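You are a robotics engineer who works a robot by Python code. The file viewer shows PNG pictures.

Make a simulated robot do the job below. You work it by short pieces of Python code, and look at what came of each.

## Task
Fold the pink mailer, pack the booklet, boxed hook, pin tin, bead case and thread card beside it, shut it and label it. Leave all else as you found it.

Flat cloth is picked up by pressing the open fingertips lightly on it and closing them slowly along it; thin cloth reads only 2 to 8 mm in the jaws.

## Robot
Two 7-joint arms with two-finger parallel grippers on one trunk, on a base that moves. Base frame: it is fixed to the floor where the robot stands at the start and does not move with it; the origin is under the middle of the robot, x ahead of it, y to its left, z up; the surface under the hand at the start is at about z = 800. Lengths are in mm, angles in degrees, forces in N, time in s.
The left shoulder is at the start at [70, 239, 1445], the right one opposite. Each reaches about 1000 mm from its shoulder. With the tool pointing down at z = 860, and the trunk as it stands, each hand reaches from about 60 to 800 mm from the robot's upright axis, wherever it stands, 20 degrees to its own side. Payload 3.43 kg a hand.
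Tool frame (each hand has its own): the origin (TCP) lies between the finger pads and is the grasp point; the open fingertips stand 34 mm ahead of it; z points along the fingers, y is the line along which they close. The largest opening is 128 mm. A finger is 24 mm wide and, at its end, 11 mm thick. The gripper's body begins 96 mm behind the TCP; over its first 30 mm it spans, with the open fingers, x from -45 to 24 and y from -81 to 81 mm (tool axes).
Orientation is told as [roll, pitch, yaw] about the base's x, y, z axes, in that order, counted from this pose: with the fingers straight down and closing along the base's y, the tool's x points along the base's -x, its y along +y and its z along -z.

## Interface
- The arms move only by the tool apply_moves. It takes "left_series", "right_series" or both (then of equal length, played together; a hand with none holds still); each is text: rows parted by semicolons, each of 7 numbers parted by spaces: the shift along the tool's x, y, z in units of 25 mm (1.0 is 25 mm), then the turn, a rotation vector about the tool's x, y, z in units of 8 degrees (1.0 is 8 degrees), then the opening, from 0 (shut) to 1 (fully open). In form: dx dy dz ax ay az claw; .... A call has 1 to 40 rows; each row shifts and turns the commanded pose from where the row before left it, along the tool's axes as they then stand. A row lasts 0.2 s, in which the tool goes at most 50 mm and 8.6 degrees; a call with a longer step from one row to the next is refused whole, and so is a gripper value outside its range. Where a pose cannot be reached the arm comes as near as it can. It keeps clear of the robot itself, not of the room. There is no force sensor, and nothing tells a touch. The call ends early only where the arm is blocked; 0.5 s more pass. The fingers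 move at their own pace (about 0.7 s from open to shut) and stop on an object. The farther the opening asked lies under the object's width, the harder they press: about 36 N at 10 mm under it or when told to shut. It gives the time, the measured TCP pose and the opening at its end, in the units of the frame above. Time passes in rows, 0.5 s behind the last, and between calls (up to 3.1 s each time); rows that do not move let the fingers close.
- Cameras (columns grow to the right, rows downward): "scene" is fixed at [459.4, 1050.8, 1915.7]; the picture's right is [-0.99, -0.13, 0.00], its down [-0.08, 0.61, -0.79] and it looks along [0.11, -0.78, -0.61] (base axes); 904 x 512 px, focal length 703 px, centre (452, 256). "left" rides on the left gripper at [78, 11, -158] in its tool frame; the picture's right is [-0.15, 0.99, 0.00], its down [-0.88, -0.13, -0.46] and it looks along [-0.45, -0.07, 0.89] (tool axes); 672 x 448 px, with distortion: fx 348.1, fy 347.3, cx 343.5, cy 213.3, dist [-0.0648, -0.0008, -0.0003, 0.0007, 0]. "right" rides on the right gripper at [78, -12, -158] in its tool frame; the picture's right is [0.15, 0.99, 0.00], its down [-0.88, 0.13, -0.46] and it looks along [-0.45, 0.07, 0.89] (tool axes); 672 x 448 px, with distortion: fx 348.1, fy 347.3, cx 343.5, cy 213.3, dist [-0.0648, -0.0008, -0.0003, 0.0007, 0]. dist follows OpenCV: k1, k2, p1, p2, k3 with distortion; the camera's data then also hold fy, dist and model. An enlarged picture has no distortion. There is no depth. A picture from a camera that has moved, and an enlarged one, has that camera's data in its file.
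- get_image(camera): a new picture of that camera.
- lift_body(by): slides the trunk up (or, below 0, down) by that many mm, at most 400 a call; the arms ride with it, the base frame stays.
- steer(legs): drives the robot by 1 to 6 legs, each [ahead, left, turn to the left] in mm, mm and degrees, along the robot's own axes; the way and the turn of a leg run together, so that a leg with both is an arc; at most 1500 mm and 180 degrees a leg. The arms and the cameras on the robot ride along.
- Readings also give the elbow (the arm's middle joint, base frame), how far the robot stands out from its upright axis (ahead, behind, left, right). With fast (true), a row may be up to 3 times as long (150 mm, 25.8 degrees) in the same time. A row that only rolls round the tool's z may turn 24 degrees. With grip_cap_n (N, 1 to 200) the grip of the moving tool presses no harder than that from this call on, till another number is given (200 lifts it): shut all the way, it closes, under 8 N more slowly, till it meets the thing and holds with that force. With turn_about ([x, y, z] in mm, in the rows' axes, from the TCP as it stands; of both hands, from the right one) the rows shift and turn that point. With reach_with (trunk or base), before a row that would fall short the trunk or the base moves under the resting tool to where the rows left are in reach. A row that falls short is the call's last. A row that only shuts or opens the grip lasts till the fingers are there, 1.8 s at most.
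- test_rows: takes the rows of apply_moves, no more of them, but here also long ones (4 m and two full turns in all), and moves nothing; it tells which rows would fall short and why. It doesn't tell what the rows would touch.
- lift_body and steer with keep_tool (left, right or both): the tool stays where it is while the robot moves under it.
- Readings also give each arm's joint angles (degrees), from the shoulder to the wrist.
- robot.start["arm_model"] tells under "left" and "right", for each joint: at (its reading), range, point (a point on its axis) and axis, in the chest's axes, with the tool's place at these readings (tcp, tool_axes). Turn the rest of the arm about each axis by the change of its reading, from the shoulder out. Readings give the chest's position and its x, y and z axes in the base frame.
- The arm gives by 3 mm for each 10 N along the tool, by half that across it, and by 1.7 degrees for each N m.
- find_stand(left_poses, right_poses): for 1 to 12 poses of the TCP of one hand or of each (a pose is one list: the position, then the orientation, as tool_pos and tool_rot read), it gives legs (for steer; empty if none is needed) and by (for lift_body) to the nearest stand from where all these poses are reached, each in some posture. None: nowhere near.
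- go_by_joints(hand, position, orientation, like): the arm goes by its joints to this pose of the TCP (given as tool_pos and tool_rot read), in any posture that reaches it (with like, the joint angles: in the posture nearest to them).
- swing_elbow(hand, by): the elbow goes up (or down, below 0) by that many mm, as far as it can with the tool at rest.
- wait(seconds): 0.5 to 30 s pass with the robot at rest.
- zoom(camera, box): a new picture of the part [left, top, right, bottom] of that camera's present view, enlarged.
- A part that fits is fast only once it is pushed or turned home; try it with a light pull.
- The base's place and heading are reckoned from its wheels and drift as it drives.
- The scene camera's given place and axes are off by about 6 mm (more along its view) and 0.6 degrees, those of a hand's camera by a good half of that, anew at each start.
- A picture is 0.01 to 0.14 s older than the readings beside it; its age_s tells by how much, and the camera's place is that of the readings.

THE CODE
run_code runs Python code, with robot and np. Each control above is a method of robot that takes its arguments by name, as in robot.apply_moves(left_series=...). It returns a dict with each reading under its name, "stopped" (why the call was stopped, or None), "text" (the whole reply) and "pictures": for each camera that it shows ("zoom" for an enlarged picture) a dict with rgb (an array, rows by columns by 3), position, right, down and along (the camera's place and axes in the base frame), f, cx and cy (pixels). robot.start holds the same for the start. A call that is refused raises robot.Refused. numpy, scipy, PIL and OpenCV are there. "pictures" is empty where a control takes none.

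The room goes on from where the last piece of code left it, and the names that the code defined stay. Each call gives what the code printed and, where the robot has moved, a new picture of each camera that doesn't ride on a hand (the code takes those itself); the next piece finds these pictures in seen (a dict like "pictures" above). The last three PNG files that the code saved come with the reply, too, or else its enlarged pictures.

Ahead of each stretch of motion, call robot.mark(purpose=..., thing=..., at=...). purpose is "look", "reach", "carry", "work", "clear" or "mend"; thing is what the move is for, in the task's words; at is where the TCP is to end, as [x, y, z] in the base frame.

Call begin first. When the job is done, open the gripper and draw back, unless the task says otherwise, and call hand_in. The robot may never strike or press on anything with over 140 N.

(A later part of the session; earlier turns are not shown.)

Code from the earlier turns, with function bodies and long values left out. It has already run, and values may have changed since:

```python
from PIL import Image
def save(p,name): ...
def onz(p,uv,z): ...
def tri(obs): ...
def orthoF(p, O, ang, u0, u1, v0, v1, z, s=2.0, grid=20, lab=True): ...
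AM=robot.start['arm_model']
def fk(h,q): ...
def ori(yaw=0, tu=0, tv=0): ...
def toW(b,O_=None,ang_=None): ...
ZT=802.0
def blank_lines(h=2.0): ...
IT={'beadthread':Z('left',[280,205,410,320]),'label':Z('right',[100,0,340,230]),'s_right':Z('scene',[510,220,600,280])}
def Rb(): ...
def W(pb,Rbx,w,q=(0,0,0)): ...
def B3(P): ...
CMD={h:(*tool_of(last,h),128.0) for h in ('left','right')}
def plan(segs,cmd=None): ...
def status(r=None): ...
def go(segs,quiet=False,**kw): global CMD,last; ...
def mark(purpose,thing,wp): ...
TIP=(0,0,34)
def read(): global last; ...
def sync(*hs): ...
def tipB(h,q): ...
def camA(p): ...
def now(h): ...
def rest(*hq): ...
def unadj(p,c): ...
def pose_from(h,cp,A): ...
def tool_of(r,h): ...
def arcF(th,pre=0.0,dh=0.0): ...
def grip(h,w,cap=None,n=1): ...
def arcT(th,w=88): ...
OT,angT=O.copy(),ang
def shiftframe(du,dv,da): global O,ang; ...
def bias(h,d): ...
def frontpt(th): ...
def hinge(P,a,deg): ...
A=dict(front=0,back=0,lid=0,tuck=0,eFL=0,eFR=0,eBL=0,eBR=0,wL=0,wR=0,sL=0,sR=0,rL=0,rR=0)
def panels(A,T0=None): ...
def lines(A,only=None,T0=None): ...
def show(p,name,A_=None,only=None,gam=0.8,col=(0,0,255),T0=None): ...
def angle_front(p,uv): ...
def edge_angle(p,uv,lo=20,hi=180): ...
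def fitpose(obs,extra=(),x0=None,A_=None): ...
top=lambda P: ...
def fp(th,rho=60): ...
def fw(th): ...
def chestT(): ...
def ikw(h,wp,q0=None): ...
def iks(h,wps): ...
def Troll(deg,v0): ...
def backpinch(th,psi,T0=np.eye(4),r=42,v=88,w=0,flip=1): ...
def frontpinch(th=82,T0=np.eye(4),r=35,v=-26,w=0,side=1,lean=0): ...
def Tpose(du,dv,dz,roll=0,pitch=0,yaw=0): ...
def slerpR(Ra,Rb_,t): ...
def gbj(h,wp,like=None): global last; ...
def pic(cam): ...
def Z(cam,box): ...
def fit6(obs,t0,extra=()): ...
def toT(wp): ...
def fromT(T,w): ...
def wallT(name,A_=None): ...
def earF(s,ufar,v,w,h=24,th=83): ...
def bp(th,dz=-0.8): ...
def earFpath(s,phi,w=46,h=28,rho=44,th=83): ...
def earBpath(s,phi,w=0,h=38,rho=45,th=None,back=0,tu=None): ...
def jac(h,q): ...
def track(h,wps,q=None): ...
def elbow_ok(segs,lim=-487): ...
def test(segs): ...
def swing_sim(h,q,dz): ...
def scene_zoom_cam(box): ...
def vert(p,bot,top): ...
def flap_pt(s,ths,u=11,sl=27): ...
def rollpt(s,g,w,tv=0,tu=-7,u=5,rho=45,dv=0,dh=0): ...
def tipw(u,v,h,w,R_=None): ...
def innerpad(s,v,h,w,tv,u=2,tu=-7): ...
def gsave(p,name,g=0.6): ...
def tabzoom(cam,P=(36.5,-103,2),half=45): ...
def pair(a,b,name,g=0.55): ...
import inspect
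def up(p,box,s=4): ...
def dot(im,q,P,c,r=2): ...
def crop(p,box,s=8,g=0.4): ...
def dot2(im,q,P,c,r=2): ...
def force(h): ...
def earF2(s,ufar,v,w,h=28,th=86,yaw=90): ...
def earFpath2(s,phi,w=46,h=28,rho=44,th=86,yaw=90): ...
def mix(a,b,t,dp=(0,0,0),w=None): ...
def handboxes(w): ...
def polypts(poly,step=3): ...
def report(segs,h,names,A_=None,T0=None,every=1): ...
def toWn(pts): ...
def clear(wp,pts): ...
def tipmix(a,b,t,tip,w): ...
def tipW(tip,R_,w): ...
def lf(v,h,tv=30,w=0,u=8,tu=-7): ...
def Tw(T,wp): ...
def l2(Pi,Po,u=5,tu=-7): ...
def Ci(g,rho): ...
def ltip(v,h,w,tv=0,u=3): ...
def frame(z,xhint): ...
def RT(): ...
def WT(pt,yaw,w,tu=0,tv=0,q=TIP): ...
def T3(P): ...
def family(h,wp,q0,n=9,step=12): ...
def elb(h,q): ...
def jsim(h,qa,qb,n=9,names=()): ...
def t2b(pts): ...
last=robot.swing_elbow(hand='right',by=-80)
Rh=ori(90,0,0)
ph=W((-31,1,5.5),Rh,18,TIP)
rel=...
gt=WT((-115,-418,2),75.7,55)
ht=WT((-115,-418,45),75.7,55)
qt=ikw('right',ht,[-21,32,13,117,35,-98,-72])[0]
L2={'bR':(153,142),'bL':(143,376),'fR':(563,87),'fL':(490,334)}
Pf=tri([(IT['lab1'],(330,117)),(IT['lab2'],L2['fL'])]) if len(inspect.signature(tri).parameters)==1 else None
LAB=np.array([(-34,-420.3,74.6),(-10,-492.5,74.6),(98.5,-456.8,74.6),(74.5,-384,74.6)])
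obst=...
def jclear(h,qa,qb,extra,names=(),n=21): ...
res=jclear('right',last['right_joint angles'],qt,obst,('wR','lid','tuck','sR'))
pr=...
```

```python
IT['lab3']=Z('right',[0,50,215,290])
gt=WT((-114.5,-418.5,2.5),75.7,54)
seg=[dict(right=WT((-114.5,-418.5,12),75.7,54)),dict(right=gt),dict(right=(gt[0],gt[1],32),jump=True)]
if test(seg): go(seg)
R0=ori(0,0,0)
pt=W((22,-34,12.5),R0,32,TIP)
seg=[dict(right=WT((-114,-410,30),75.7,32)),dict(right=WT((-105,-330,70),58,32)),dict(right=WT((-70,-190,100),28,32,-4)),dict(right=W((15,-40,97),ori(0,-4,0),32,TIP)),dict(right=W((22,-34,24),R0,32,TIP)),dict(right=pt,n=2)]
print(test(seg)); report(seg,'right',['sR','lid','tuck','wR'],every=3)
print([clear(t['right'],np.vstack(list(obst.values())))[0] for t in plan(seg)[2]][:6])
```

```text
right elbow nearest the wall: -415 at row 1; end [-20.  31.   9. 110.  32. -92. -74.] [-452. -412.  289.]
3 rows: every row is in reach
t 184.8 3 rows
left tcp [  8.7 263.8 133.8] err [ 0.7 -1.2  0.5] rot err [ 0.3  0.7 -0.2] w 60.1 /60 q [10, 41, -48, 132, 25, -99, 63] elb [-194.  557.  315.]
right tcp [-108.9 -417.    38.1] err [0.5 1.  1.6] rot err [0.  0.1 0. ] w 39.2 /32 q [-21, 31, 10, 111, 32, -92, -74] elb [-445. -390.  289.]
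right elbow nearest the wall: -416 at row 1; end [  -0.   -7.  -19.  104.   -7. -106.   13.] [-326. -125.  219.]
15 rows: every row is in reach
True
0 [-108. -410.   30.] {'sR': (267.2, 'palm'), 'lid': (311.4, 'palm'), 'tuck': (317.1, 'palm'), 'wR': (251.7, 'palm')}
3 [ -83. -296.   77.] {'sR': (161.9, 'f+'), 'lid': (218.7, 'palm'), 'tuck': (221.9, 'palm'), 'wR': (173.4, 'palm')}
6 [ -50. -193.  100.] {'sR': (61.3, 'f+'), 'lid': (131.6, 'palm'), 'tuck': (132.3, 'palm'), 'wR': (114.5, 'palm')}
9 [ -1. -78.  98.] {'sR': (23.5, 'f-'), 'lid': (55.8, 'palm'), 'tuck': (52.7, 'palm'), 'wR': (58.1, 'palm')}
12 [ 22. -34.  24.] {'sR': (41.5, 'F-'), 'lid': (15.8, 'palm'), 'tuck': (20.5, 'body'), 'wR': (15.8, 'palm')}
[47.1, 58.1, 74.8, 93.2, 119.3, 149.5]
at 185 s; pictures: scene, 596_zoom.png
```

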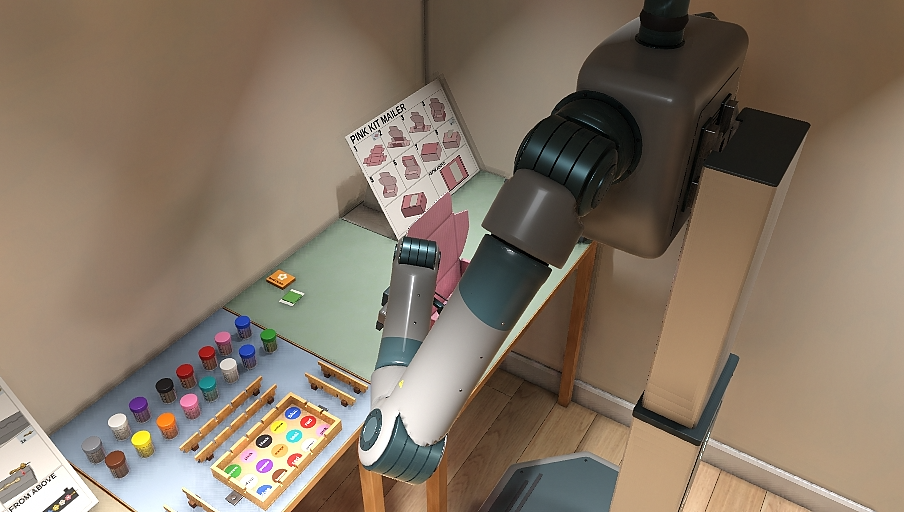

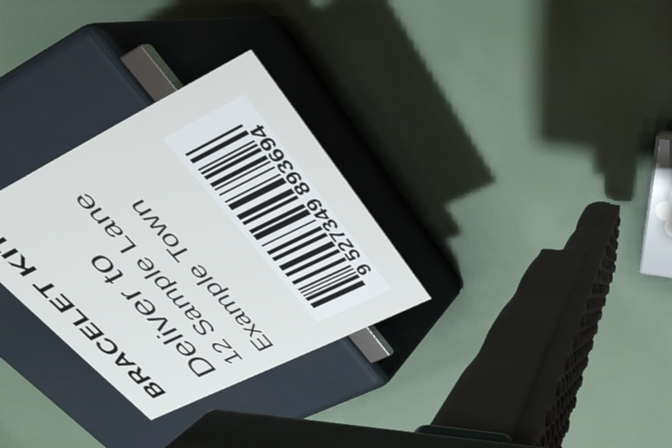

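```python
pt=W((22,-34,13.5),R0,32,TIP)
seg=[dict(right=WT((-114,-408,30),75.7,32)),dict(right=WT((-105,-325,72),58,32,-2,6)),dict(right=WT((-70,-190,102),28,32,-8,3)),dict(right=W((17,-40,98),ori(0,-5,0),32,TIP)),dict(right=W((22,-34,24),R0,32,TIP)),dict(right=pt,n=2)]
mark('carry','pin tin',pt)
if test(seg): go(seg)
pr=pic('right'); show(pr,'a.png',gam=0.7)
```

```text
right elbow nearest the wall: -415 at row 1; end [   5.    4.  -31.  104.    6. -107.   28.] [-291. -201.  218.]
16 rows: every row is in reach
STOPPED stopped in row 1 (right hand): the arm was blocked; the commanded pose is now the measured one time_s: 186.4
left_tool_pos: [685.9, 110.8, 936.6]
left_tool_rot: [0.3, -11.3, -21.5]
left_gripper_width: 60.1
left_joint angles: [10.2, 40.8, -47.6, 132.2, 24.8, -99.2, 63.4]
left_elbow: [604.1, 454.4, 1114.2]
right_tool_pos: [330.7, -476.1, 839.0]
right_tool_rot: [0.3, -0.4, 50.6]
right_gripper_width: 39.2
right_joint angles: [-20.7, 49.7, -8.8, 110.6, 42.3, -77.4, -54.7]
right_elbow: [10.8, -436.2, 1169.3]
right joints allow a turn about the tool's z of: [240.0, -140.0]
trunk travel left (down, up): [-925.0, 15.0]
robot x, y, heading: [249.3, 70.0, -25.6]
stands out: [402.0, 299.0, 588.0, 645.0]
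chest position: [254.5, 73.5, 1445.3]
chest axes: [[0.9011, -0.4337, -0.0016], [0.4336, 0.9011, -0.0026], [0.0026, 0.0016, 1.0]]
stopped in row 1 (right hand): the arm was blocked; the commanded pose is now the measured one
left tcp [  7.  265.9 134.6] err [-0.9  0.9  1.3] rot err [ 0.3  0.7 -0.2] w 60.1 /60 q [10, 41, -48, 132, 25, -99, 63] elb [-194.  556.  312.]
right tcp [-111.1 -409.9   37. ] err [-133.1 -375.9  -10.5] rot err [ 0.5 -0.2 71.9] w 39.2 /32 q [-21, 50, -9, 111, 42, -77, -55] elb [-424. -489.  367.]
Traceback (most recent call last):
  File "code151", line 4, in <module>
    if test(seg): go(seg)
                  ~~^^^^^
  File "code18", line 49, in go
    print('STOPPED',r['stopped'],r['text']); status(r); raise RuntimeError('stopped')
                                                        ^^^^^^^^^^^^^^^^^^^^^^^^^^^^^
RuntimeError: stopped
at 186 s; pictures: scene
```

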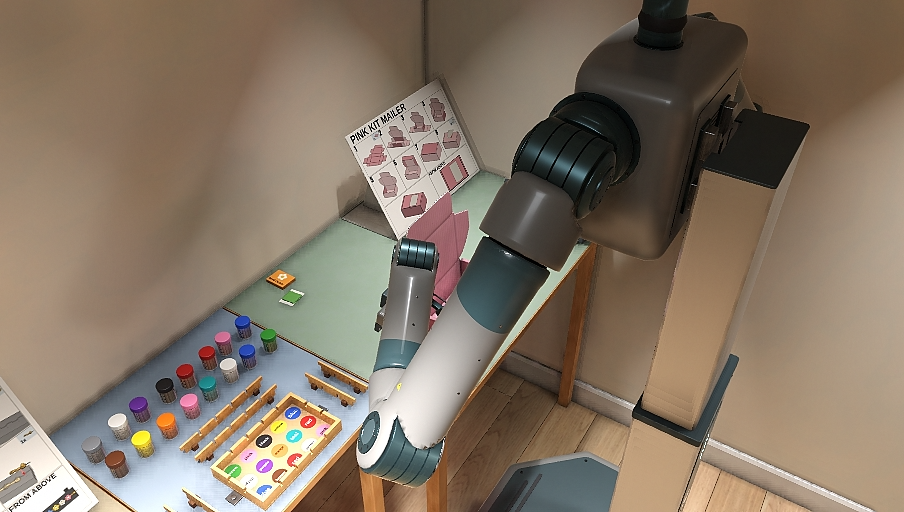

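```python
CMD['right']=(*now('right'),32.0); print(T3(np.array(last['right_elbow'])).round())
lift=WT((-113,-408,48),75.7,32)
mark('mend','pin tin: elbow away from the wall',lift)
last=robot.swing_elbow(hand='right',by=-75); print(last['stopped']); status(); print(T3(np.array(last['right_elbow'])).round())
mark('carry','pin tin',pt)
seg=[dict(right=lift,n=2)]
if test(seg): go(seg)
print(T3(np.array(last['right_elbow'])).round())
ab=W((10,-45,118),ori(0,-8,0),32,TIP); qa=ikw('right',ab,[10,16,-41,125,15,-110,43])[0]; print(qa.round())
jsim('right',last['right_joint angles'],qa,11,('sR','front','lid'))
print(jclear('right',last['right_joint angles'],qa,obst,('wR','tuck')))
```

```text
[-424. -510.  367.]
None
left tcp [  8.7 264.2 134.4] err [ 0.8 -0.8  1.1] rot err [ 0.4  0.8 -0.3] w 60.1 /60 q [10, 41, -48, 132, 25, -99, 63] elb [-195.  561.  313.]
right tcp [-109.3 -409.2   36.7] err [ 0.5  0.  -0.6] rot err [ 0.2 -0.1 -0.1] w 39.2 /32 q [-21, 32, 8, 111, 33, -92, -72] elb [-449. -392.  291.]
[-455. -414.  291.]
right elbow nearest the wall: -426 at row 2; end [-20.  33.  10. 117.  35. -98. -69.] [-450. -426.  299.]
2 rows: every row is in reach
t 188.7 2 rows
left tcp [  8.8 263.8 134.4] err [ 0.9 -1.2  1.1] rot err [ 0.4  0.8 -0.3] w 60.1 /60 q [10, 41, -48, 132, 25, -99, 63] elb [-195.  561.  313.]
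right tcp [-109.2 -407.7   79.7] err [-2.  -0.1 -2.3] rot err [ 0.1  0.4 -0.2] w 39.2 /32 q [-21, 33, 10, 118, 35, -98, -70] elb [-445. -402.  296.]
[-451. -424.  296.]
[  19.   21.  -53.  125.   23. -112.   58.]
0.0 tip [-117. -408.   49.] elb [-454. -425.  299.] {'sR': (272.1, 'palm'), 'front': (274.5, 'palm'), 'lid': (310.6, 'palm')}
0.1 tip [ -98. -361.   45.] elb [-431. -415.  286.] {'sR': (220.4, 'palm'), 'front': (222.7, 'palm'), 'lid': (272.4, 'palm')}
0.2 tip [ -81. -316.   45.] elb [-408. -404.  276.] {'sR': (174.8, 'palm'), 'front': (177.1, 'palm'), 'lid': (229.3, 'palm')}
0.3 tip [ -66. -272.   48.] elb [-383. -394.  267.] {'sR': (139.5, 'F+'), 'front': (142.2, 'F+'), 'lid': (185.3, 'palm')}
0.4 tip [ -53. -231.   54.] elb [-359. -383.  260.] {'sR': (98.1, 'f+'), 'front': (104.0, 'f+'), 'lid': (143.8, 'palm')}
0.5 tip [ -42. -191.   62.] elb [-333. -372.  256.] {'sR': (58.3, 'f+'), 'front': (75.1, 'f+'), 'lid': (107.6, 'palm')}
0.6 tip [ -33. -154.   72.] elb [-308. -361.  253.] {'sR': (21.6, 'f+'), 'front': (51.5, 'f+'), 'lid': (78.9, 'palm')}
0.7 tip [ -27. -120.   83.] elb [-282. -350.  253.] {'sR': (9.3, 'f+'), 'front': (49.6, 'f+'), 'lid': (59.3, 'palm')}
0.8 tip [-23. -90.  95.] elb [-256. -340.  254.] {'sR': (20.5, 'f-'), 'front': (61.3, 'f+'), 'lid': (51.5, 'palm')}
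0.9 tip [-21. -62. 106.] elb [-231. -329.  257.] {'sR': (33.4, 'f-'), 'front': (72.3, 'f+'), 'lid': (56.0, 'palm')}
1.0 tip [-20. -39. 118.] elb [-206. -319.  263.] {'sR': (56.3, 'f-'), 'front': (82.7, 'f+'), 'lid': (57.8, 'f-')}
{'label': (49.5, 'F-', np.float64(0.05)), 'printer': (48.8, 'F-', np.float64(0.1)), 'wR': (49.0, 'palm', np.float64(0.7)), 'tuck': (47.8, 'palm', np.float64(0.85))}
at 189 s; pictures: scene
```

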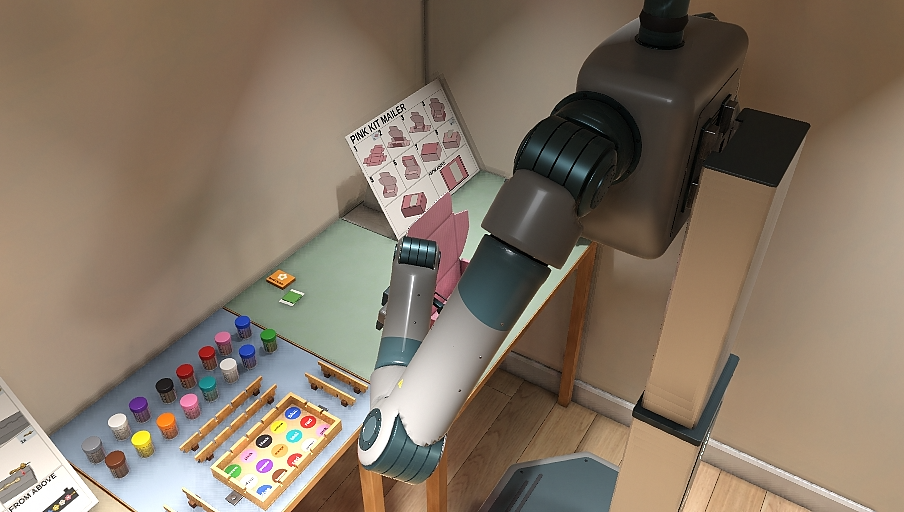

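```python
ab=W((8,-85,125),ori(0,-9,0),32,TIP); qa=ikw('right',ab,[10,24,-41,128,22,-110,43])[0]; print(qa.round())
jsim('right',last['right_joint angles'],qa,11,('sR',))
res=jclear('right',last['right_joint angles'],qa,obst,('wR','tuck','sR')); print(res)
if min(v[0] for v in res.values())>20:
    gbj('right',ab,qa)
    pr=pic('right'); show(pr,'a.png',gam=0.7)
```

```text
[  15.   24.  -47.  128.   23. -112.   53.]
0.0 tip [-117. -408.   49.] elb [-454. -425.  299.] {'sR': (272.1, 'palm')}
0.1 tip [ -99. -367.   48.] elb [-433. -417.  288.] {'sR': (226.0, 'palm')}
0.2 tip [ -82. -327.   50.] elb [-412. -409.  279.] {'sR': (185.1, 'palm')}
0.3 tip [ -68. -289.   54.] elb [-390. -401.  272.] {'sR': (154.0, 'palm')}
0.4 tip [ -55. -253.   61.] elb [-368. -392.  266.] {'sR': (119.9, 'f+')}
0.5 tip [ -44. -218.   69.] elb [-346. -384.  261.] {'sR': (84.9, 'f+')}
0.6 tip [ -35. -185.   79.] elb [-323. -376.  258.] {'sR': (52.7, 'f+')}
0.7 tip [ -29. -155.   90.] elb [-300. -367.  257.] {'sR': (28.4, 'f+')}
0.8 tip [ -24. -127.  101.] elb [-277. -359.  257.] {'sR': (26.8, 'f+')}
0.9 tip [ -21. -101.  113.] elb [-254. -351.  259.] {'sR': (41.2, 'f+')}
1.0 tip [-19. -79. 125.] elb [-232. -343.  263.] {'sR': (49.6, 'f-')}
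{'label': (49.7, 'F-', np.float64(0.05)), 'printer': (48.9, 'F-', np.float64(0.1)), 'wR': (59.2, 'f-', np.float64(0.9)), 'tuck': (58.5, 'palm', np.float64(0.95)), 'sR': (24.8, 'f+', np.float64(0.75))}
None 192.4
left tcp [  8.8 264.5 134.2] err [ 0.9 -0.5  0.9] rot err [ 0.4  0.8 -0.3] w 60.1 /60 q [10, 41, -48, 132, 25, -99, 64] elb [-191.  559.  313.]
right tcp [  1.8 -84.9 158.1] err [-0.9  0.1 -0.5] rot err [0.3 0.  0.3] w 39.2 /32 q [16, 25, -48, 129, 24, -112, 54] elb [-217. -344.  264.]
at 192 s; pictures: scene, a.png
```

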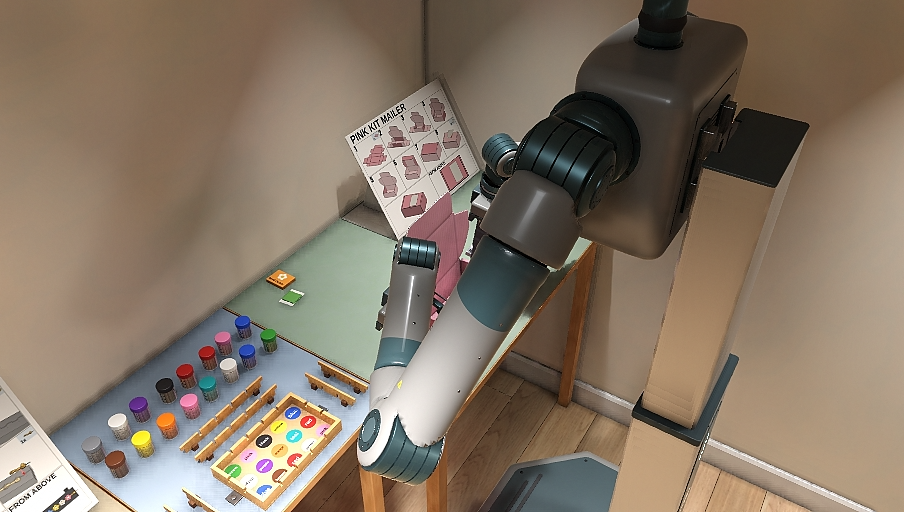

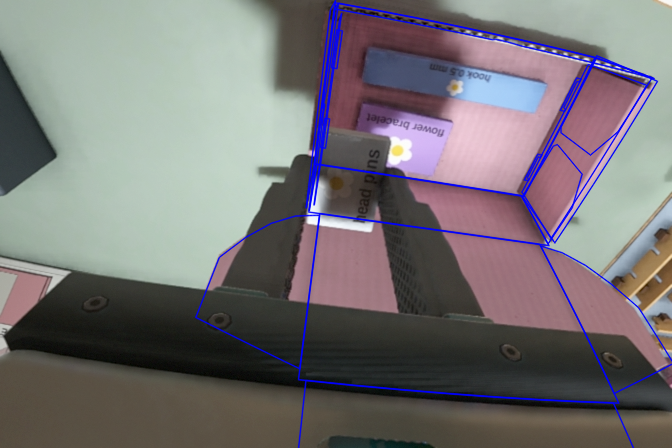

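```python
def posture(segs,h,every=0):
    tr=plan(segs)[2]; o=track(h,[t[h] for t in tr]); Q=np.array([q for q,e in o]); E=np.array([e for q,e in o]); rg=np.array(AM[h]['range'])
    m=np.minimum(Q-rg[:,0],rg[:,1]-Q).min(0)
    print(h,'joint margins',m.round(),'elbow v',E[:,1].min().round(),E[:,1].max().round(),'u min',E[:,0].min().round(),'h min',E[:,2].min().round(),'end',Q[-1].round())
    if every:
        for t,(q,e) in list(zip(tr,o))[::every]: p,Rm,w=t[h]; print('  ',B3(p+Rm@TIP).round(),q.round(),e.round())
seg=[dict(right=W((18,-45,92),ori(0,-7,0),32,TIP)),dict(right=W((22,-34,24),R0,32,TIP)),dict(right=pt,n=2)]
posture(seg,'right')
mark('carry','pin tin',pt)
if test(seg): go(seg)
pr=pic('right'); show(pr,'a.png',gam=0.7)
```

```text
right joint margins [ 69.  23. 101.  20. 144.   3. 122.] elbow v -316.0 -173.0 u min -305.0 h min 216.0 end [   3.    0.  -27.  105.    1. -107.   23.]
right elbow nearest the wall: -316 at row 1; end [   3.    0.  -27.  105.    1. -107.   23.] [-305. -174.  216.]
6 rows: every row is in reach
t 194.6 6 rows
left tcp [  8.7 264.4 134.4] err [ 0.7 -0.6  1.1] rot err [ 0.3  0.6 -0.3] w 60.1 /60 q [10, 41, -48, 132, 25, -99, 64] elb [-191.  559.  313.]
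right tcp [ 22.8 -33.6  48.5] err [0.8 0.4 1. ] rot err [ 0.  0. -0.] w 39.2 /32 q [17, 17, -52, 105, 24, -101, 51] elb [-203. -284.  249.]
at 195 s; pictures: scene, a.png
```

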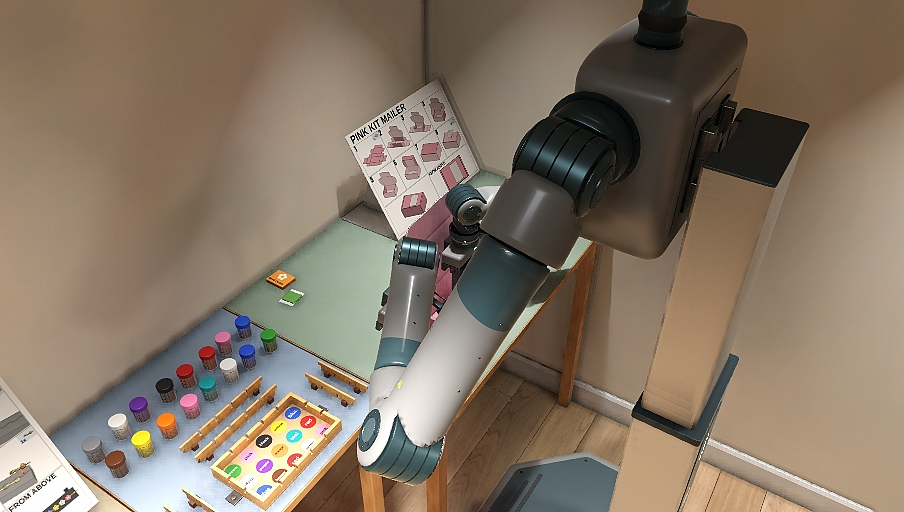

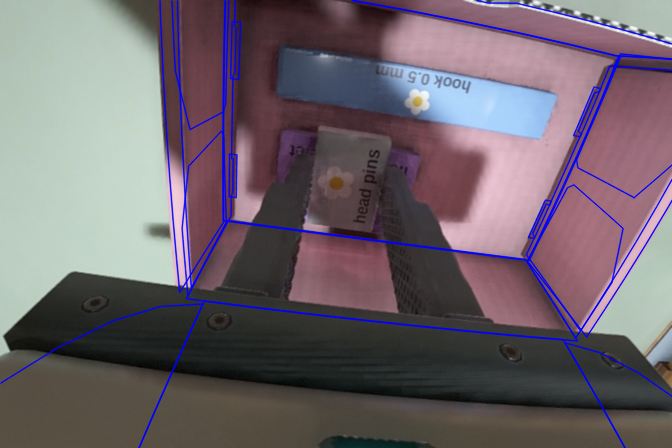

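```python
def lidT(alpha,back=90):
    """lid frame in the box frame: x = r along the lid, y = v, z = inner normal (d); origin at the lid's hinge"""
    b=np.radians(back); H=np.array([69.5+71.5*np.cos(b),0,1+71.5*np.sin(b)])+np.array([0,0,HOFF])
    a=np.radians(alpha); r=np.array([-np.cos(a),0,np.sin(a)]); d=np.array([-np.sin(a),0,-np.cos(a)])
    return H,r,d
HOFF=-2
def wingpinch(s,alpha,psi,w,lean=17,r=100,dd=25,back=90,up=0):
    H,er,ed=lidT(alpha,back); ev=np.array([0,s,0.]); p=np.radians(psi); ew=ev*np.cos(p)+ed*np.sin(p)
    l=np.radians(lean); zb=er*np.cos(l)+ew*np.sin(l)     # from the tips back to the wrist
    Rm=frame(-zb,ew)
    return W(H+er*r+ev*97+ew*dd+zb*up,Rm,w,TIP)
for nm,wp in dict(w0=wingpinch(-1,95,0,20,back=85),w45=wingpinch(-1,93,45,0,back=87),w92=wingpinch(-1,88,92,0),a60=wingpinch(-1,60,92,0),a36=wingpinch(-1,36,92,0)).items():
    print(nm,B3(wp[0]).round())
    for q in family('right',wp,[30,35,-55,120,40,-100,-20],4,14): print('  ',q.round(),elb('right',q).round())
```

```text
w0 [  87. -132.  202.]
   [ 52.  45. -74. 111.  75. -77. -33.] [ -96. -471.  451.]
   [ 45.  43. -64. 111.  72. -83. -35.] [-112. -461.  420.]
   [ 39.  40. -54. 111.  69. -90. -37.] [-127. -446.  388.]
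   [ 33.  36. -45. 111.  65. -96. -40.] [-143. -425.  356.]
   [  28.   32.  -37.  111.   61. -103.  -43.] [-157. -399.  326.]
   [  24.   26.  -29.  111.   56. -110.  -48.] [-170. -366.  300.]
   [  22.   22.  -23.  111.   51. -115.  -52.] [-179. -336.  281.]
w45 [  56. -122.  204.]
   [ 40.  45. -66. 126.  51. -83.  22.] [-139. -472.  406.]
   [ 33.  42. -57. 126.  50. -89.  18.] [-159. -458.  374.]
   [ 27.  39. -48. 126.  48. -94.  13.] [-179. -437.  342.]
   [  21.   34.  -39.  126.   45. -100.    7.] [-200. -410.  311.]
   [  17.   28.  -32.  126.   41. -106.    1.] [-219. -377.  283.]
   [  13.   22.  -25.  126.   36. -111.   -6.] [-235. -338.  260.]
   [  11.   17.  -19.  126.   32. -115.  -13.] [-247. -301.  244.]
w92 [ 30. -96. 202.]
   [  34.   35.  -69.  134.   28. -103.   76.] [-140. -413.  348.]
   [  28.   33.  -60.  134.   25. -106.   69.] [-169. -397.  318.]
   [  21.   29.  -52.  134.   21. -109.   61.] [-197. -375.  291.]
   [  16.   25.  -45.  134.   17. -112.   53.] [-226. -348.  267.]
   [  11.   20.  -38.  134.   12. -114.   44.] [-253. -314.  246.]
   [   8.   16.  -34.  134.    9. -115.   39.] [-269. -291.  236.]
   [   8.   16.  -34.  134.    9. -115.   39.] [-269. -291.  236.]
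a60 [-27. -96. 168.]
   [ -8.  31. -53. 137. -27. -80.  58.] [-391. -388.  265.]
   [-14.  27. -45. 137. -27. -76.  50.] [-431. -360.  257.]
   [-20.  21. -38. 137. -26. -72.  42.] [-467. -324.  252.]
   [-24.  15. -31. 137. -24. -68.  33.] [-499. -283.  250.]
   [-28.   9. -25. 137. -21. -65.  24.] [-525. -237.  252.]
   [-30.   2. -19. 137. -18. -62.  14.] [-544. -189.  257.]
   [-32.  -5. -14. 137. -14. -59.   4.] [-556. -139.  266.]
a36 [-58. -96. 120.]
   [  22.   36. -111.  118.  -60.  -96.  107.] [-234. -418.  303.]
   [  15.   38. -102.  118.  -63.  -90.  104.] [-273. -427.  297.]
   [  7.  39. -92. 118. -65. -83. 101.] [-312. -430.  292.]
   [  0.  38. -83. 118. -68. -77.  98.] [-351. -428.  288.]
   [ -7.  37. -73. 118. -70. -70.  95.] [-391. -421.  285.]
   [-14.  35. -64. 118. -71. -63.  93.] [-430. -409.  283.]
   [-20.  32. -55. 118. -73. -56.  90.] [-470. -390.  282.]
at 195 s; pictures: none, as the robot has not moved
```

```python
waitR=W((20,-120,178),ori(90,0,-17),20,TIP)
relR=[dict(right=(pt[0],pt[1],47),jump=True),dict(right=W((21,-34,55),ori(0,-4,0),47,TIP)),dict(right=W((14,-45,105),ori(10,-10,0),35,TIP))]
toWait=[dict(right=waitR)]
posture(relR+toWait,'right',2)
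for q in family('right',waitR,[30,35,-55,120,40,-100,-20],3,14): print('  ',q.round(),elb('right',q).round())
hovL=WT((385,146,135),-1,60,-22)
goL=[dict(left=W((130,262,120),ori(-2,-18,0),60,TIP)),dict(left=WT((250,205,130),-1,60,-22)),dict(left=hovL)]
posture(goL,'left',2); report(goL,'left',['wL'],every=2)
```

```text
right joint margins [ 83.  40.  89.  15. 101.   7. 119.] elbow v -485.0 -291.0 u min -217.0 h min 251.0 end [ 35.  47. -58. 126.  63. -84. -28.]
   [ 22. -34.  14.] [  17.   17.  -52.  104.   24. -101.   50.] [-216. -291.  251.]
   [ 18. -40.  80.] [  18.   20.  -54.  118.   22. -107.   51.] [-214. -313.  258.]
   [ 15. -52. 112.] [  20.   25.  -56.  125.   25. -106.   43.] [-203. -348.  275.]
   [ 17. -67. 127.] [  23.   31.  -56.  128.   33. -100.   29.] [-192. -388.  301.]
   [ 19. -81. 141.] [ 26.  37. -57. 129.  41. -94.  15.] [-182. -424.  329.]
   [ 20. -96. 156.] [ 30.  42. -57. 129.  50. -89.  -1.] [-175. -454.  359.]
   [  20. -112.  171.] [ 33.  46. -58. 127.  59. -85. -19.] [-168. -476.  387.]
   [ 41.  49. -66. 126.  64. -80. -26.] [-150. -494.  425.]
   [ 34.  47. -56. 126.  63. -86. -29.] [-168. -482.  394.]
   [ 27.  43. -47. 126.  61. -92. -32.] [-186. -464.  362.]
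   [ 22.  38. -38. 126.  58. -99. -36.] [-204. -439.  330.]
   [  17.   33.  -30.  126.   55. -106.  -41.] [-222. -407.  300.]
left joint margins [ 79.  31.  98.  15. 136.  18. 111.] elbow v 325.0 547.0 u min -245.0 h min 314.0 end [ 51.   8. -49.  59.  28. -75.  35.]
   [ 53. 264. 107.] [ 13.  40. -47. 129.  25. -97.  61.] [-245.  547.  314.]
   [130. 262. 120.] [ 20.  38. -46. 121.  26. -94.  56.] [-205.  536.  320.]
   [196. 229. 124.] [ 27.  32. -47. 112.  27. -93.  52.] [-158.  498.  319.]
   [262. 197. 128.] [ 33.  27. -48. 101.  27. -89.  47.] [-114.  459.  326.]
   [328. 164. 131.] [ 40.  20. -49.  87.  27. -85.  43.] [-70. 413. 341.]
   [393. 130. 134.] [ 47.  13. -49.  70.  27. -79.  38.] [-26. 358. 370.]
0 [ 53. 264. 107.] {'wL': (62.3, 'F-')}
2 [130. 262. 120.] {'wL': (55.5, 'F-')}
4 [196. 229. 124.] {'wL': (66.5, 'palm')}
6 [262. 197. 128.] {'wL': (69.4, 'cam')}
8 [328. 164. 131.] {'wL': (86.6, 'cam')}
10 [393. 130. 134.] {'wL': (137.2, 'cam')}
at 195 s; pictures: none, as the robot has not moved
```

```python
gL=WT((414.5,141,4),-1,60,-22)
mark('reach','bead case',gL)
seg=[dict(relR[0],left=mix(CMD['left'],goL[0]['left'],0.25)),dict(relR[1],left=mix(CMD['left'],goL[0]['left'],0.6)),dict(relR[2],left=goL[0]['left']),goL[1],goL[2]]
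if test(seg): go(seg)
pr=pic('right'); show(pr,'a.png',gam=0.7)
waitR=W((20,-122,180),ori(90,0,-15),20,TIP); qw=ikw('right',waitR,[22,38,-38,126,58,-99,-36])[0]; print(qw.round(),elb('right',qw).round())
res=jclear('right',last['right_joint angles'],qw,{},('wR','tuck','sR','lid')); print(res)
```

```text
right elbow nearest the wall: -327 at row 4; end [  18.   22.  -55.  124.   21. -108.   49.] [-209. -327.  264.]
13 rows: every row is in reach
t 198.7 13 rows
left tcp [414.3 111.1 163.5] err [ 1.1 -2.7 -3. ] rot err [ 0.3  1.  -0.2] w 60.1 /60 q [50, 9, -49, 60, 28, -76, 36] elb [ 53. 317. 390.]
right tcp [  8.2 -44.8 140. ] err [0.1 0.2 1.5] rot err [ 0.3 -0.   0.1] w 35.0 /35 q [19, 22, -56, 125, 21, -109, 49] elb [-197. -320.  262.]
[  22.   38.  -39.  127.   57. -101.  -35.] [-197. -436.  329.]
{'wR': (31.5, 'F-', np.float64(0.75)), 'tuck': (18.4, 'palm', np.float64(0.45)), 'sR': (45.1, 'f-', np.float64(0.2)), 'lid': (32.3, 'f-', np.float64(0.6))}
at 199 s; pictures: scene, a.png
```

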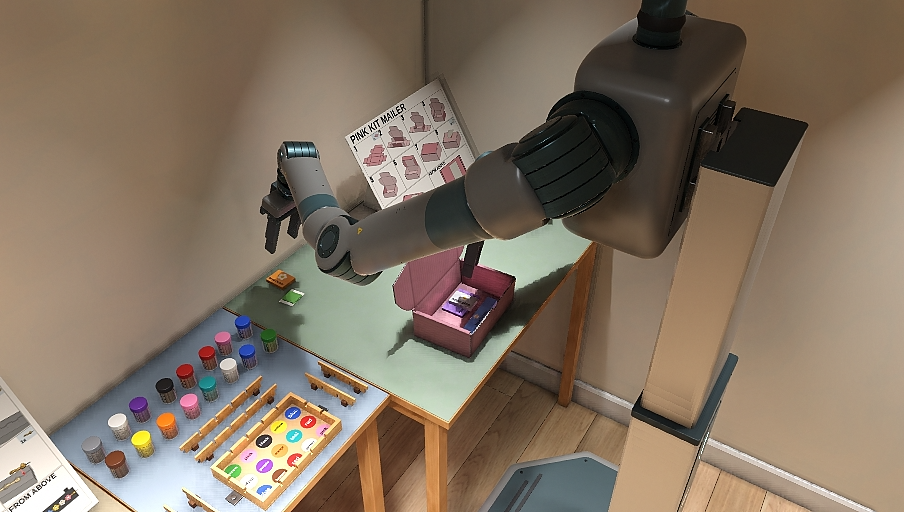

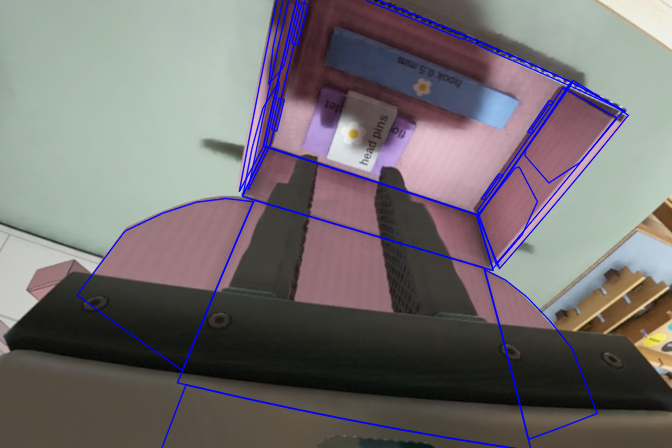

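```python
waitR=W((10,-122,182),ori(90,0,-15),20,TIP); qw=ikw('right',waitR,[22,38,-38,126,58,-99,-36])[0]
res=jclear('right',last['right_joint angles'],qw,{},('wR','tuck','sR','lid')); print(res,elb('right',qw).round())
low=(waitR[0]-np.array([0,0,85.]),waitR[1],35); P_=panels(A); print({k:clear(low,polypts(P_[k])) for k in ('wR','tuck','sR','lid')})
mark('clear','pin tin',waitR)
gbj('right',waitR,qw)
mark('reach','bead case',gL)
z0_=last['chest position'][2] if 'chest position' in last else None
last=robot.lift_body(by=-85); print(last['stopped'])
for h in ('left','right'): CMD[h]=(CMD[h][0]-np.array([0,0,85.]),CMD[h][1],CMD[h][2])
status()
pl=pic('left'); save(pl,'a.png')
zz=Z('left',[230,40,470,240]); IT['bt2']=zz
o=orthoF(zz,OT,angT,310,460,100,220,ZT+9,4.5,10); o2=orthoF(zz,OT,angT,310,460,100,220,ZT+3,4.5,10); Image.fromarray(np.hstack([o,o2])).save('b.png')
```

```text
{'wR': (37.8, 'f-', np.float64(0.5)), 'tuck': (21.9, 'palm', np.float64(0.4)), 'sR': (45.6, 'f-', np.float64(0.15)), 'lid': (37.8, 'f-', np.float64(0.5))} [-203. -439.  329.]
{'wR': (36.6, 'F-'), 'tuck': (19.2, 'palm'), 'sR': (26.2, 'f-'), 'lid': (31.4, 'palm')}
None 202.0
left tcp [412.3 110.8 163.9] err [-0.9 -3.  -2.6] rot err [ 0.3  1.  -0.2] w 60.1 /60 q [50, 9, -49, 61, 28, -77, 36] elb [ 50. 318. 387.]
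right tcp [   9.3 -130.2  215.3] err [-0.7  0.6  0.5] rot err [ 0.  -0.  -0.2] w 35.0 /35 q [23, 39, -42, 130, 57, -100, -32] elb [-197. -439.  333.]
None
left tcp [412.9 112.4  80.3] err [-0.2 -1.4 -1.2] rot err [ 0.3  0.9 -0.2] w 60.1 /60 q [51, 9, -49, 61, 28, -77, 36] elb [ 50. 318. 302.]
right tcp [  10.  -131.2  131.6] err [ 0.  -0.4  1.8] rot err [-0.  -0.1 -0.4] w 35.0 /35 q [23, 39, -41, 130, 57, -101, -32] elb [-192. -437.  247.]
at 204 s; pictures: scene, a.png, b.png
```

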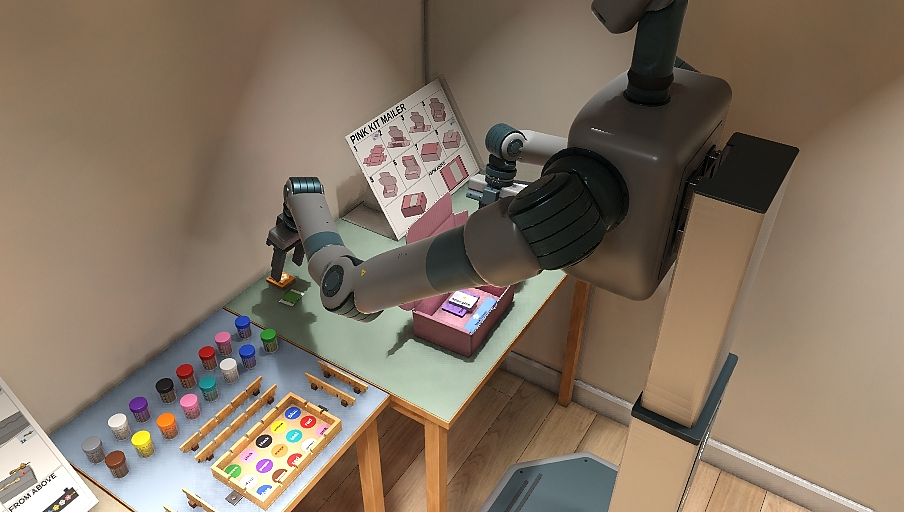

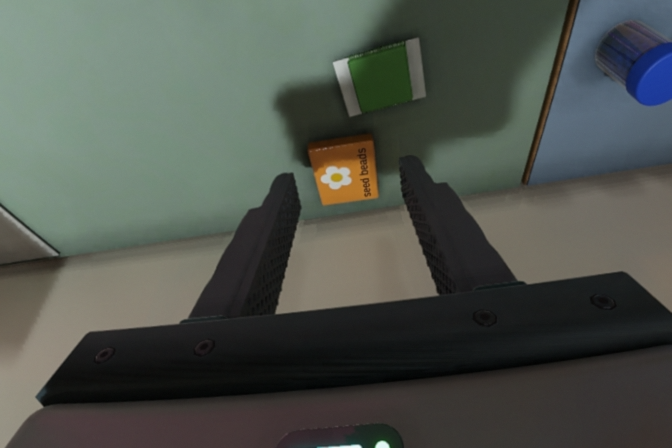

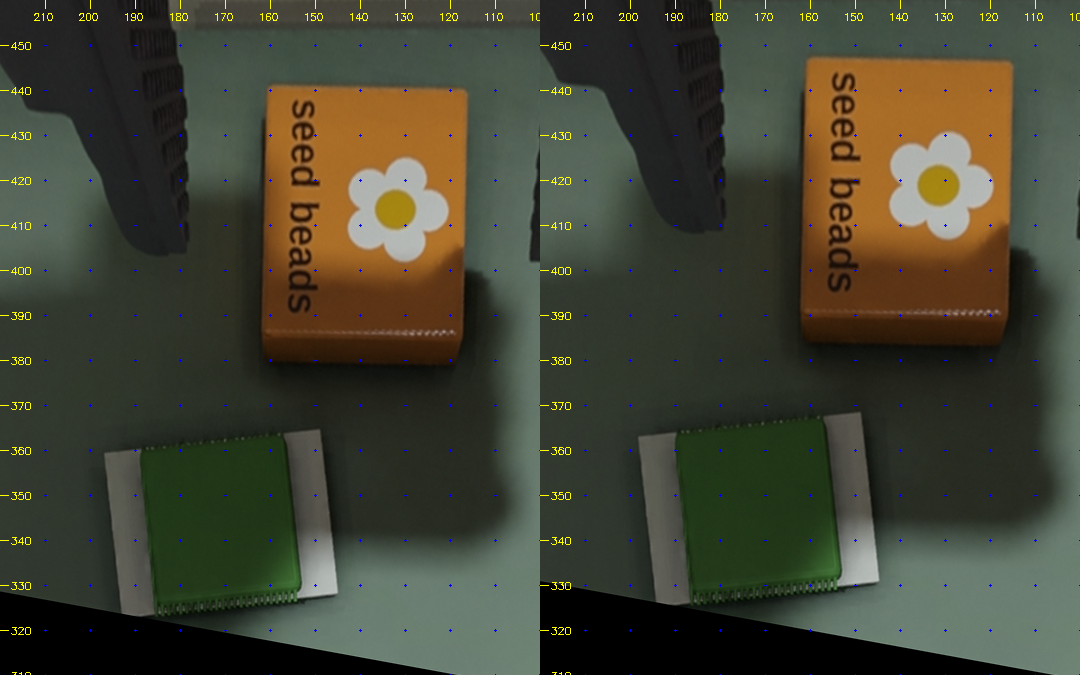

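```python
gL=WT((419,140,5),-1.2,58,-22)
seg=[dict(left=WT((415,140,18),-1.2,58,-22)),dict(left=gL,n=2),dict(left=(gL[0],gL[1],37),jump=True)]
mark('reach','bead case',gL)
posture(seg,'left')
if test(seg): go(seg)
Rbd=ori(0,-22,0)
pb_=W((31,48,7.5),Rbd,37,TIP)
carry=[dict(left=WT((405,146,35),-1.2,37,-22)),dict(left=WT((240,235,75),0,37,-22)),dict(left=W((110,245,92),Rbd,37,TIP)),dict(left=W((25,205,100),Rbd,37,TIP)),dict(left=W((12,75,98),Rbd,37,TIP)),dict(left=W((22,50,65),Rbd,37,TIP)),dict(left=W((30,48,17),Rbd,37,TIP)),dict(left=pb_,n=2)]
posture(carry,'left'); print(test(carry)); report(carry,'left',['wL','sL','lid','front'],every=1)
```

```text
left joint margins [116.  25.  98.  36. 135.  49. 141.] elbow v 274.0 286.0 u min 12.0 h min 322.0 end [ 54.   2. -49.  38.  29. -63.  29.]
4 rows: every row is in reach
t 205.4 4 rows
left tcp [446.3 100.9  34.4] err [-0.4 -4.8 -2.1] rot err [ 0.4  0.6 -0.2] w 43.7 /37 q [54, 2, -49, 39, 28, -64, 30] elb [ 65. 264. 322.]
right tcp [   9.8 -131.1  129.6] err [-0.2 -0.3 -0.2] rot err [ 0.  -0.  -0.3] w 35.0 /35 q [23, 39, -41, 130, 57, -101, -32] elb [-192. -437.  247.]
left joint margins [ 84.  29.  53.   1. 134.   4.  62.] elbow v 306.0 528.0 u min -211.0 h min 164.0 end [  20.   14.  -69.  119.    3. -106.   74.]
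22 rows: every row is in reach
True
0 [446. 111.  35.] {'wL': (157.8, 'cam'), 'sL': (211.5, 'cam'), 'lid': (157.1, 'cam'), 'front': (343.9, 'cam')}
1 [414. 131.  43.] {'wL': (127.5, 'cam'), 'sL': (185.4, 'cam'), 'lid': (126.7, 'cam'), 'front': (317.6, 'cam')}
2 [382. 151.  51.] {'wL': (100.4, 'cam'), 'sL': (163.9, 'cam'), 'lid': (101.3, 'cam'), 'front': (292.1, 'cam')}
3 [350. 171.  59.] {'wL': (77.0, 'cam'), 'sL': (149.1, 'cam'), 'lid': (85.7, 'cam'), 'front': (268.3, 'cam')}
4 [319. 191.  67.] {'wL': (53.9, 'cam'), 'sL': (143.1, 'cam'), 'lid': (82.9, 'cam'), 'front': (247.5, 'cam')}
5 [287. 211.  75.] {'wL': (38.1, 'cam'), 'sL': (146.9, 'cam'), 'lid': (92.2, 'cam'), 'front': (231.1, 'cam')}
6 [252. 218.  78.] {'wL': (36.8, 'cam'), 'sL': (147.3, 'cam'), 'lid': (90.1, 'palm'), 'front': (208.7, 'cam')}
7 [216. 225.  82.] {'wL': (48.3, 'body'), 'sL': (144.4, 'palm'), 'lid': (67.7, 'palm'), 'front': (190.3, 'cam')}
8 [181. 231.  85.] {'wL': (26.8, 'palm'), 'sL': (128.3, 'F-'), 'lid': (57.5, 'palm'), 'front': (177.2, 'cam')}
9 [145. 238.  89.] {'wL': (23.0, 'palm'), 'sL': (116.4, 'F-'), 'lid': (61.0, 'palm'), 'front': (170.6, 'cam')}
10 [110. 245.  92.] {'wL': (40.0, 'palm'), 'sL': (111.5, 'f-'), 'lid': (68.7, 'palm'), 'front': (171.2, 'cam')}
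11 [ 82. 232.  95.] {'wL': (35.4, 'F-'), 'sL': (95.1, 'f-'), 'lid': (60.7, 'palm'), 'front': (163.5, 'palm')}
12 [ 53. 218.  97.] {'wL': (38.2, 'f-'), 'sL': (82.6, 'f-'), 'lid': (64.1, 'palm'), 'front': (137.6, 'F-')}
13 [ 25. 205. 100.] {'wL': (50.6, 'f-'), 'sL': (70.5, 'f-'), 'lid': (80.6, 'palm'), 'front': (112.3, 'f-')}
14 [ 21. 162.  99.] {'wL': (46.5, 'f-'), 'sL': (31.9, 'f-'), 'lid': (58.3, 'f-'), 'front': (88.0, 'f-')}
15 [ 16. 118.  99.] {'wL': (50.8, 'f-'), 'sL': (22.4, 'f-'), 'lid': (50.8, 'f-'), 'front': (79.7, 'f-')}
16 [12. 75. 98.] {'wL': (55.0, 'f+'), 'sL': (20.4, 'f+'), 'lid': (55.1, 'f+'), 'front': (75.4, 'f+')}
17 [22. 50. 65.] {'wL': (46.5, 'f+'), 'sL': (29.0, 'f+'), 'lid': (42.7, 'f-'), 'front': (71.4, 'F-')}
18 [26. 49. 41.] {'wL': (50.2, 'f+'), 'sL': (24.1, 'F+'), 'lid': (45.8, 'f+'), 'front': (66.1, 'F-')}
19 [30. 48. 17.] {'wL': (53.2, 'F+'), 'sL': (25.0, 'F+'), 'lid': (50.9, 'F-'), 'front': (60.8, 'F-')}
20 [31. 48. 12.] {'wL': (54.1, 'F+'), 'sL': (25.0, 'F+'), 'lid': (51.6, 'F-'), 'front': (59.5, 'F-')}
21 [31. 48.  7.] {'wL': (55.3, 'F+'), 'sL': (25.0, 'F+'), 'lid': (52.7, 'F+'), 'front': (56.5, 'palm')}
at 205 s; pictures: scene
```

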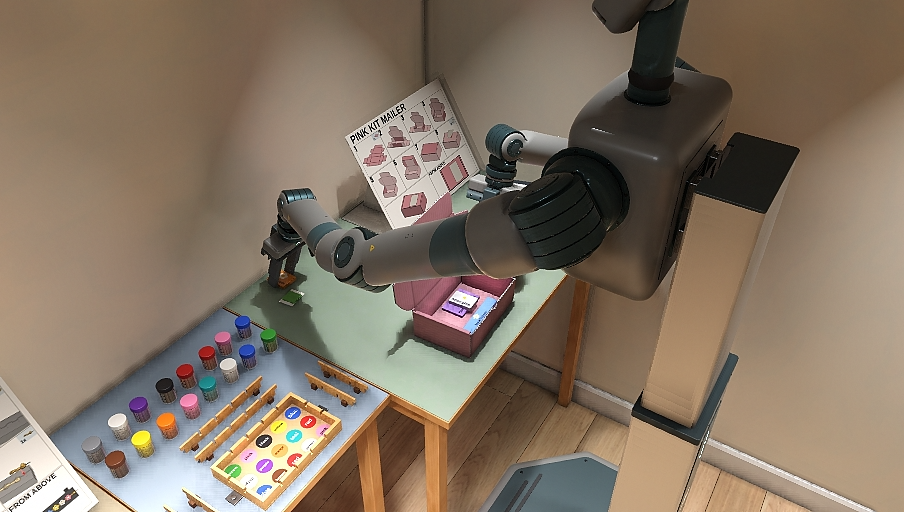

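```python
pb_=W((31,48,6),Rbd,37,TIP); Rm_=ori(0,-18,0)
carry=[dict(left=WT((405,146,35),-1.2,37,-22)),dict(left=WT((245,240,78),0,37,-22)),dict(left=W((130,255,92),Rm_,37,TIP)),dict(left=W((32,205,98),Rm_,37,TIP)),dict(left=W((14,72,97),Rm_,37,TIP)),dict(left=W((22,50,65),Rbd,37,TIP)),dict(left=W((30,48,17),Rbd,37,TIP)),dict(left=pb_,n=2)]
posture(carry,'left')
P_=panels(A); print([clear(t['left'],polypts(P_['wL']))[0] for t in plan(carry)[2]])
mark('carry','bead case',pb_)
if test(carry): go(carry)
pl=pic('left'); show(pl,'a.png',gam=0.7)
```

```text
left joint margins [ 86.  29.  59.   4. 131.   3.  68.] elbow v 306.0 529.0 u min -196.0 h min 167.0 end [  21.   15.  -70.  119.    4. -106.   76.]
[157.8, 128.8, 103.0, 81.0, 59.3, 45.7, 45.5, 57.5, 32.1, 36.8, 41.8, 30.9, 45.3, 40.7, 46.7, 52.6, 46.5, 50.2, 53.2, 54.3, 55.8]
21 rows: every row is in reach
t 210.1 21 rows
left tcp [17.3 47.  38.9] err [-1.  -1.   1.4] rot err [ 0.4  0.8 -0.1] w 43.7 /37 q [44, 17, -95, 119, 22, -101, 102] elb [ -2. 379. 255.]
right tcp [  10.  -130.8  129.6] err [-0.   0.  -0.2] rot err [-0.1  0.  -0.3] w 35.0 /35 q [23, 39, -41, 130, 57, -100, -32] elb [-196. -438.  246.]
at 210 s; pictures: scene, a.png
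```

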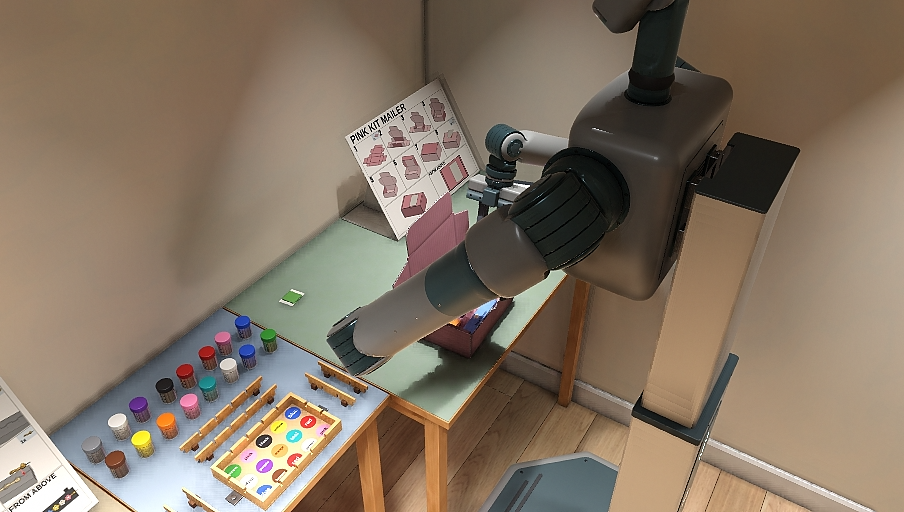

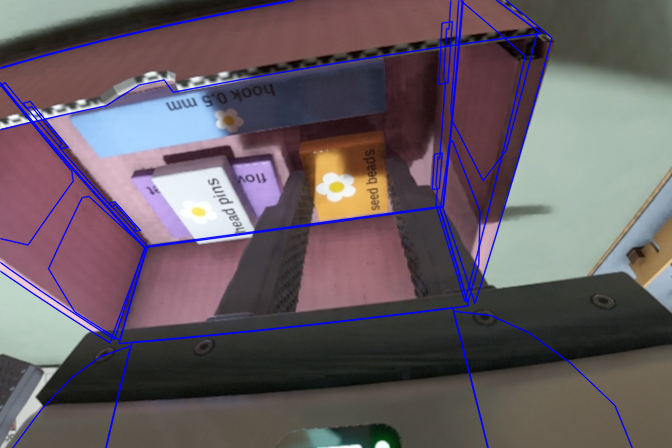

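```python
rel=[dict(left=(pb_[0],pb_[1],52),jump=True),dict(left=W((20,50,55),Rbd,52,TIP)),dict(left=W((14,70,98),Rm_,52,TIP))]
gT=WT((347,172,0),-84,54,-5)
toT_=[dict(left=W((30,210,100),ori(-22,-14,0),54,TIP)),dict(left=W((135,262,95),ori(-42,-6,3),54,TIP)),dict(left=WT((270,225,75),-66,54,-5)),dict(left=WT((347,173,45),-84,54,-5))]
posture(rel+toT_+[dict(left=gT)],'left')
print([clear(t['left'],polypts(P_['wL']))[0] for t in plan(rel+toT_)[2]])
print([clear(t['left'],polypts(P_['sL']))[0] for t in plan(rel+toT_)[2]])
ok=test(rel+toT_+[dict(left=gT)])
```

```text
left joint margins [ 88.  11.  52.   5. 122.   3.  68.] elbow v 204.0 521.0 u min -182.0 h min 227.0 end [ 55.  -9.  11.  29. -10. -82. -81.]
[54.5, 52.3, 48.2, 48.0, 52.7, 45.4, 44.0, 48.7, 57.4, 40.5, 41.9, 53.9, 57.5, 70.2, 91.4, 119.1, 151.4, 172.4, 196.4, 222.7]
[17.5, 16.5, 21.5, 11.5, 20.9, 32.4, 20.5, 37.6, 66.9, 83.1, 102.1, 128.3, 134.4, 149.1, 170.0, 194.8, 221.9, 232.5, 245.0, 260.2]
22 rows: every row is in reach
at 210 s; pictures: scene
```

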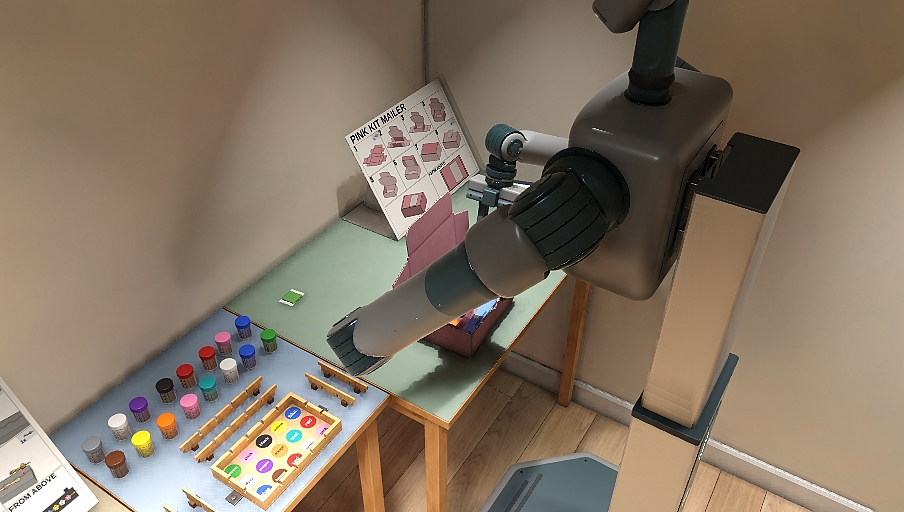

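```python
def armclear(segs,h,names=('wL','wR','lid','tuck')):
    P_=panels(A); pts=toWn(np.vstack([polypts(P_[k],8) for k in names])); c,Rc=chestT(); out=[]
    tr=plan(segs)[2]
    for q,e in track(h,[t[h] for t in tr]):
        ps=[c+Rc@p for p in jac(h,q)[3]]; d=1e9
        for a,b in ((ps[1],ps[3]),(ps[3],ps[5])):
            t=np.clip((pts-a)@(b-a)/((b-a)@(b-a)),0,1); d=min(d,np.linalg.norm(pts-a-t[:,None]*(b-a),axis=1).min())
        out.append(int(d))
    return out
rel=[dict(left=(pb_[0],pb_[1],52),jump=True),dict(left=W((21,49,50),Rbd,52,TIP)),dict(left=W((14,60,96),Rm_,52,TIP))]
print(armclear(rel+toT_+[dict(left=gT)],'left'))
mark('clear','bead case',rel[-1]['left'])
if test(rel+toT_):
    go(rel,quiet=True)
    mark('reach','thread card',gT)
    go(toT_)
    pl=pic('left'); save(pl,'a.png')
    zz=Z('left',[270,90,420,220])
    o=orthoF(zz,OT,angT,310,390,130,210,ZT+2,7,10); Image.fromarray(o).save('b.png')
```

```text
[149, 153, 159, 160, 163, 173, 178, 186, 201, 193, 197, 212, 208, 206, 196, 178, 142, 110, 114, 128, 130, 135]
20 rows: every row is in reach
t 216.9 15 rows
left tcp [390.  141.4  75.6] err [ 0.5 -3.8 -3.3] rot err [ 0.4  0.6 -0.1] w 53.7 /54 q [72, 12, -95, 42, 88, -69, -52] elb [112. 327. 424.]
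right tcp [  10.1 -130.7  129.6] err [ 0.1  0.1 -0.2] rot err [-0.1  0.  -0.2] w 35.0 /35 q [23, 39, -41, 130, 57, -100, -32] elb [-197. -437.  249.]
at 217 s; pictures: scene, a.png, b.png
```

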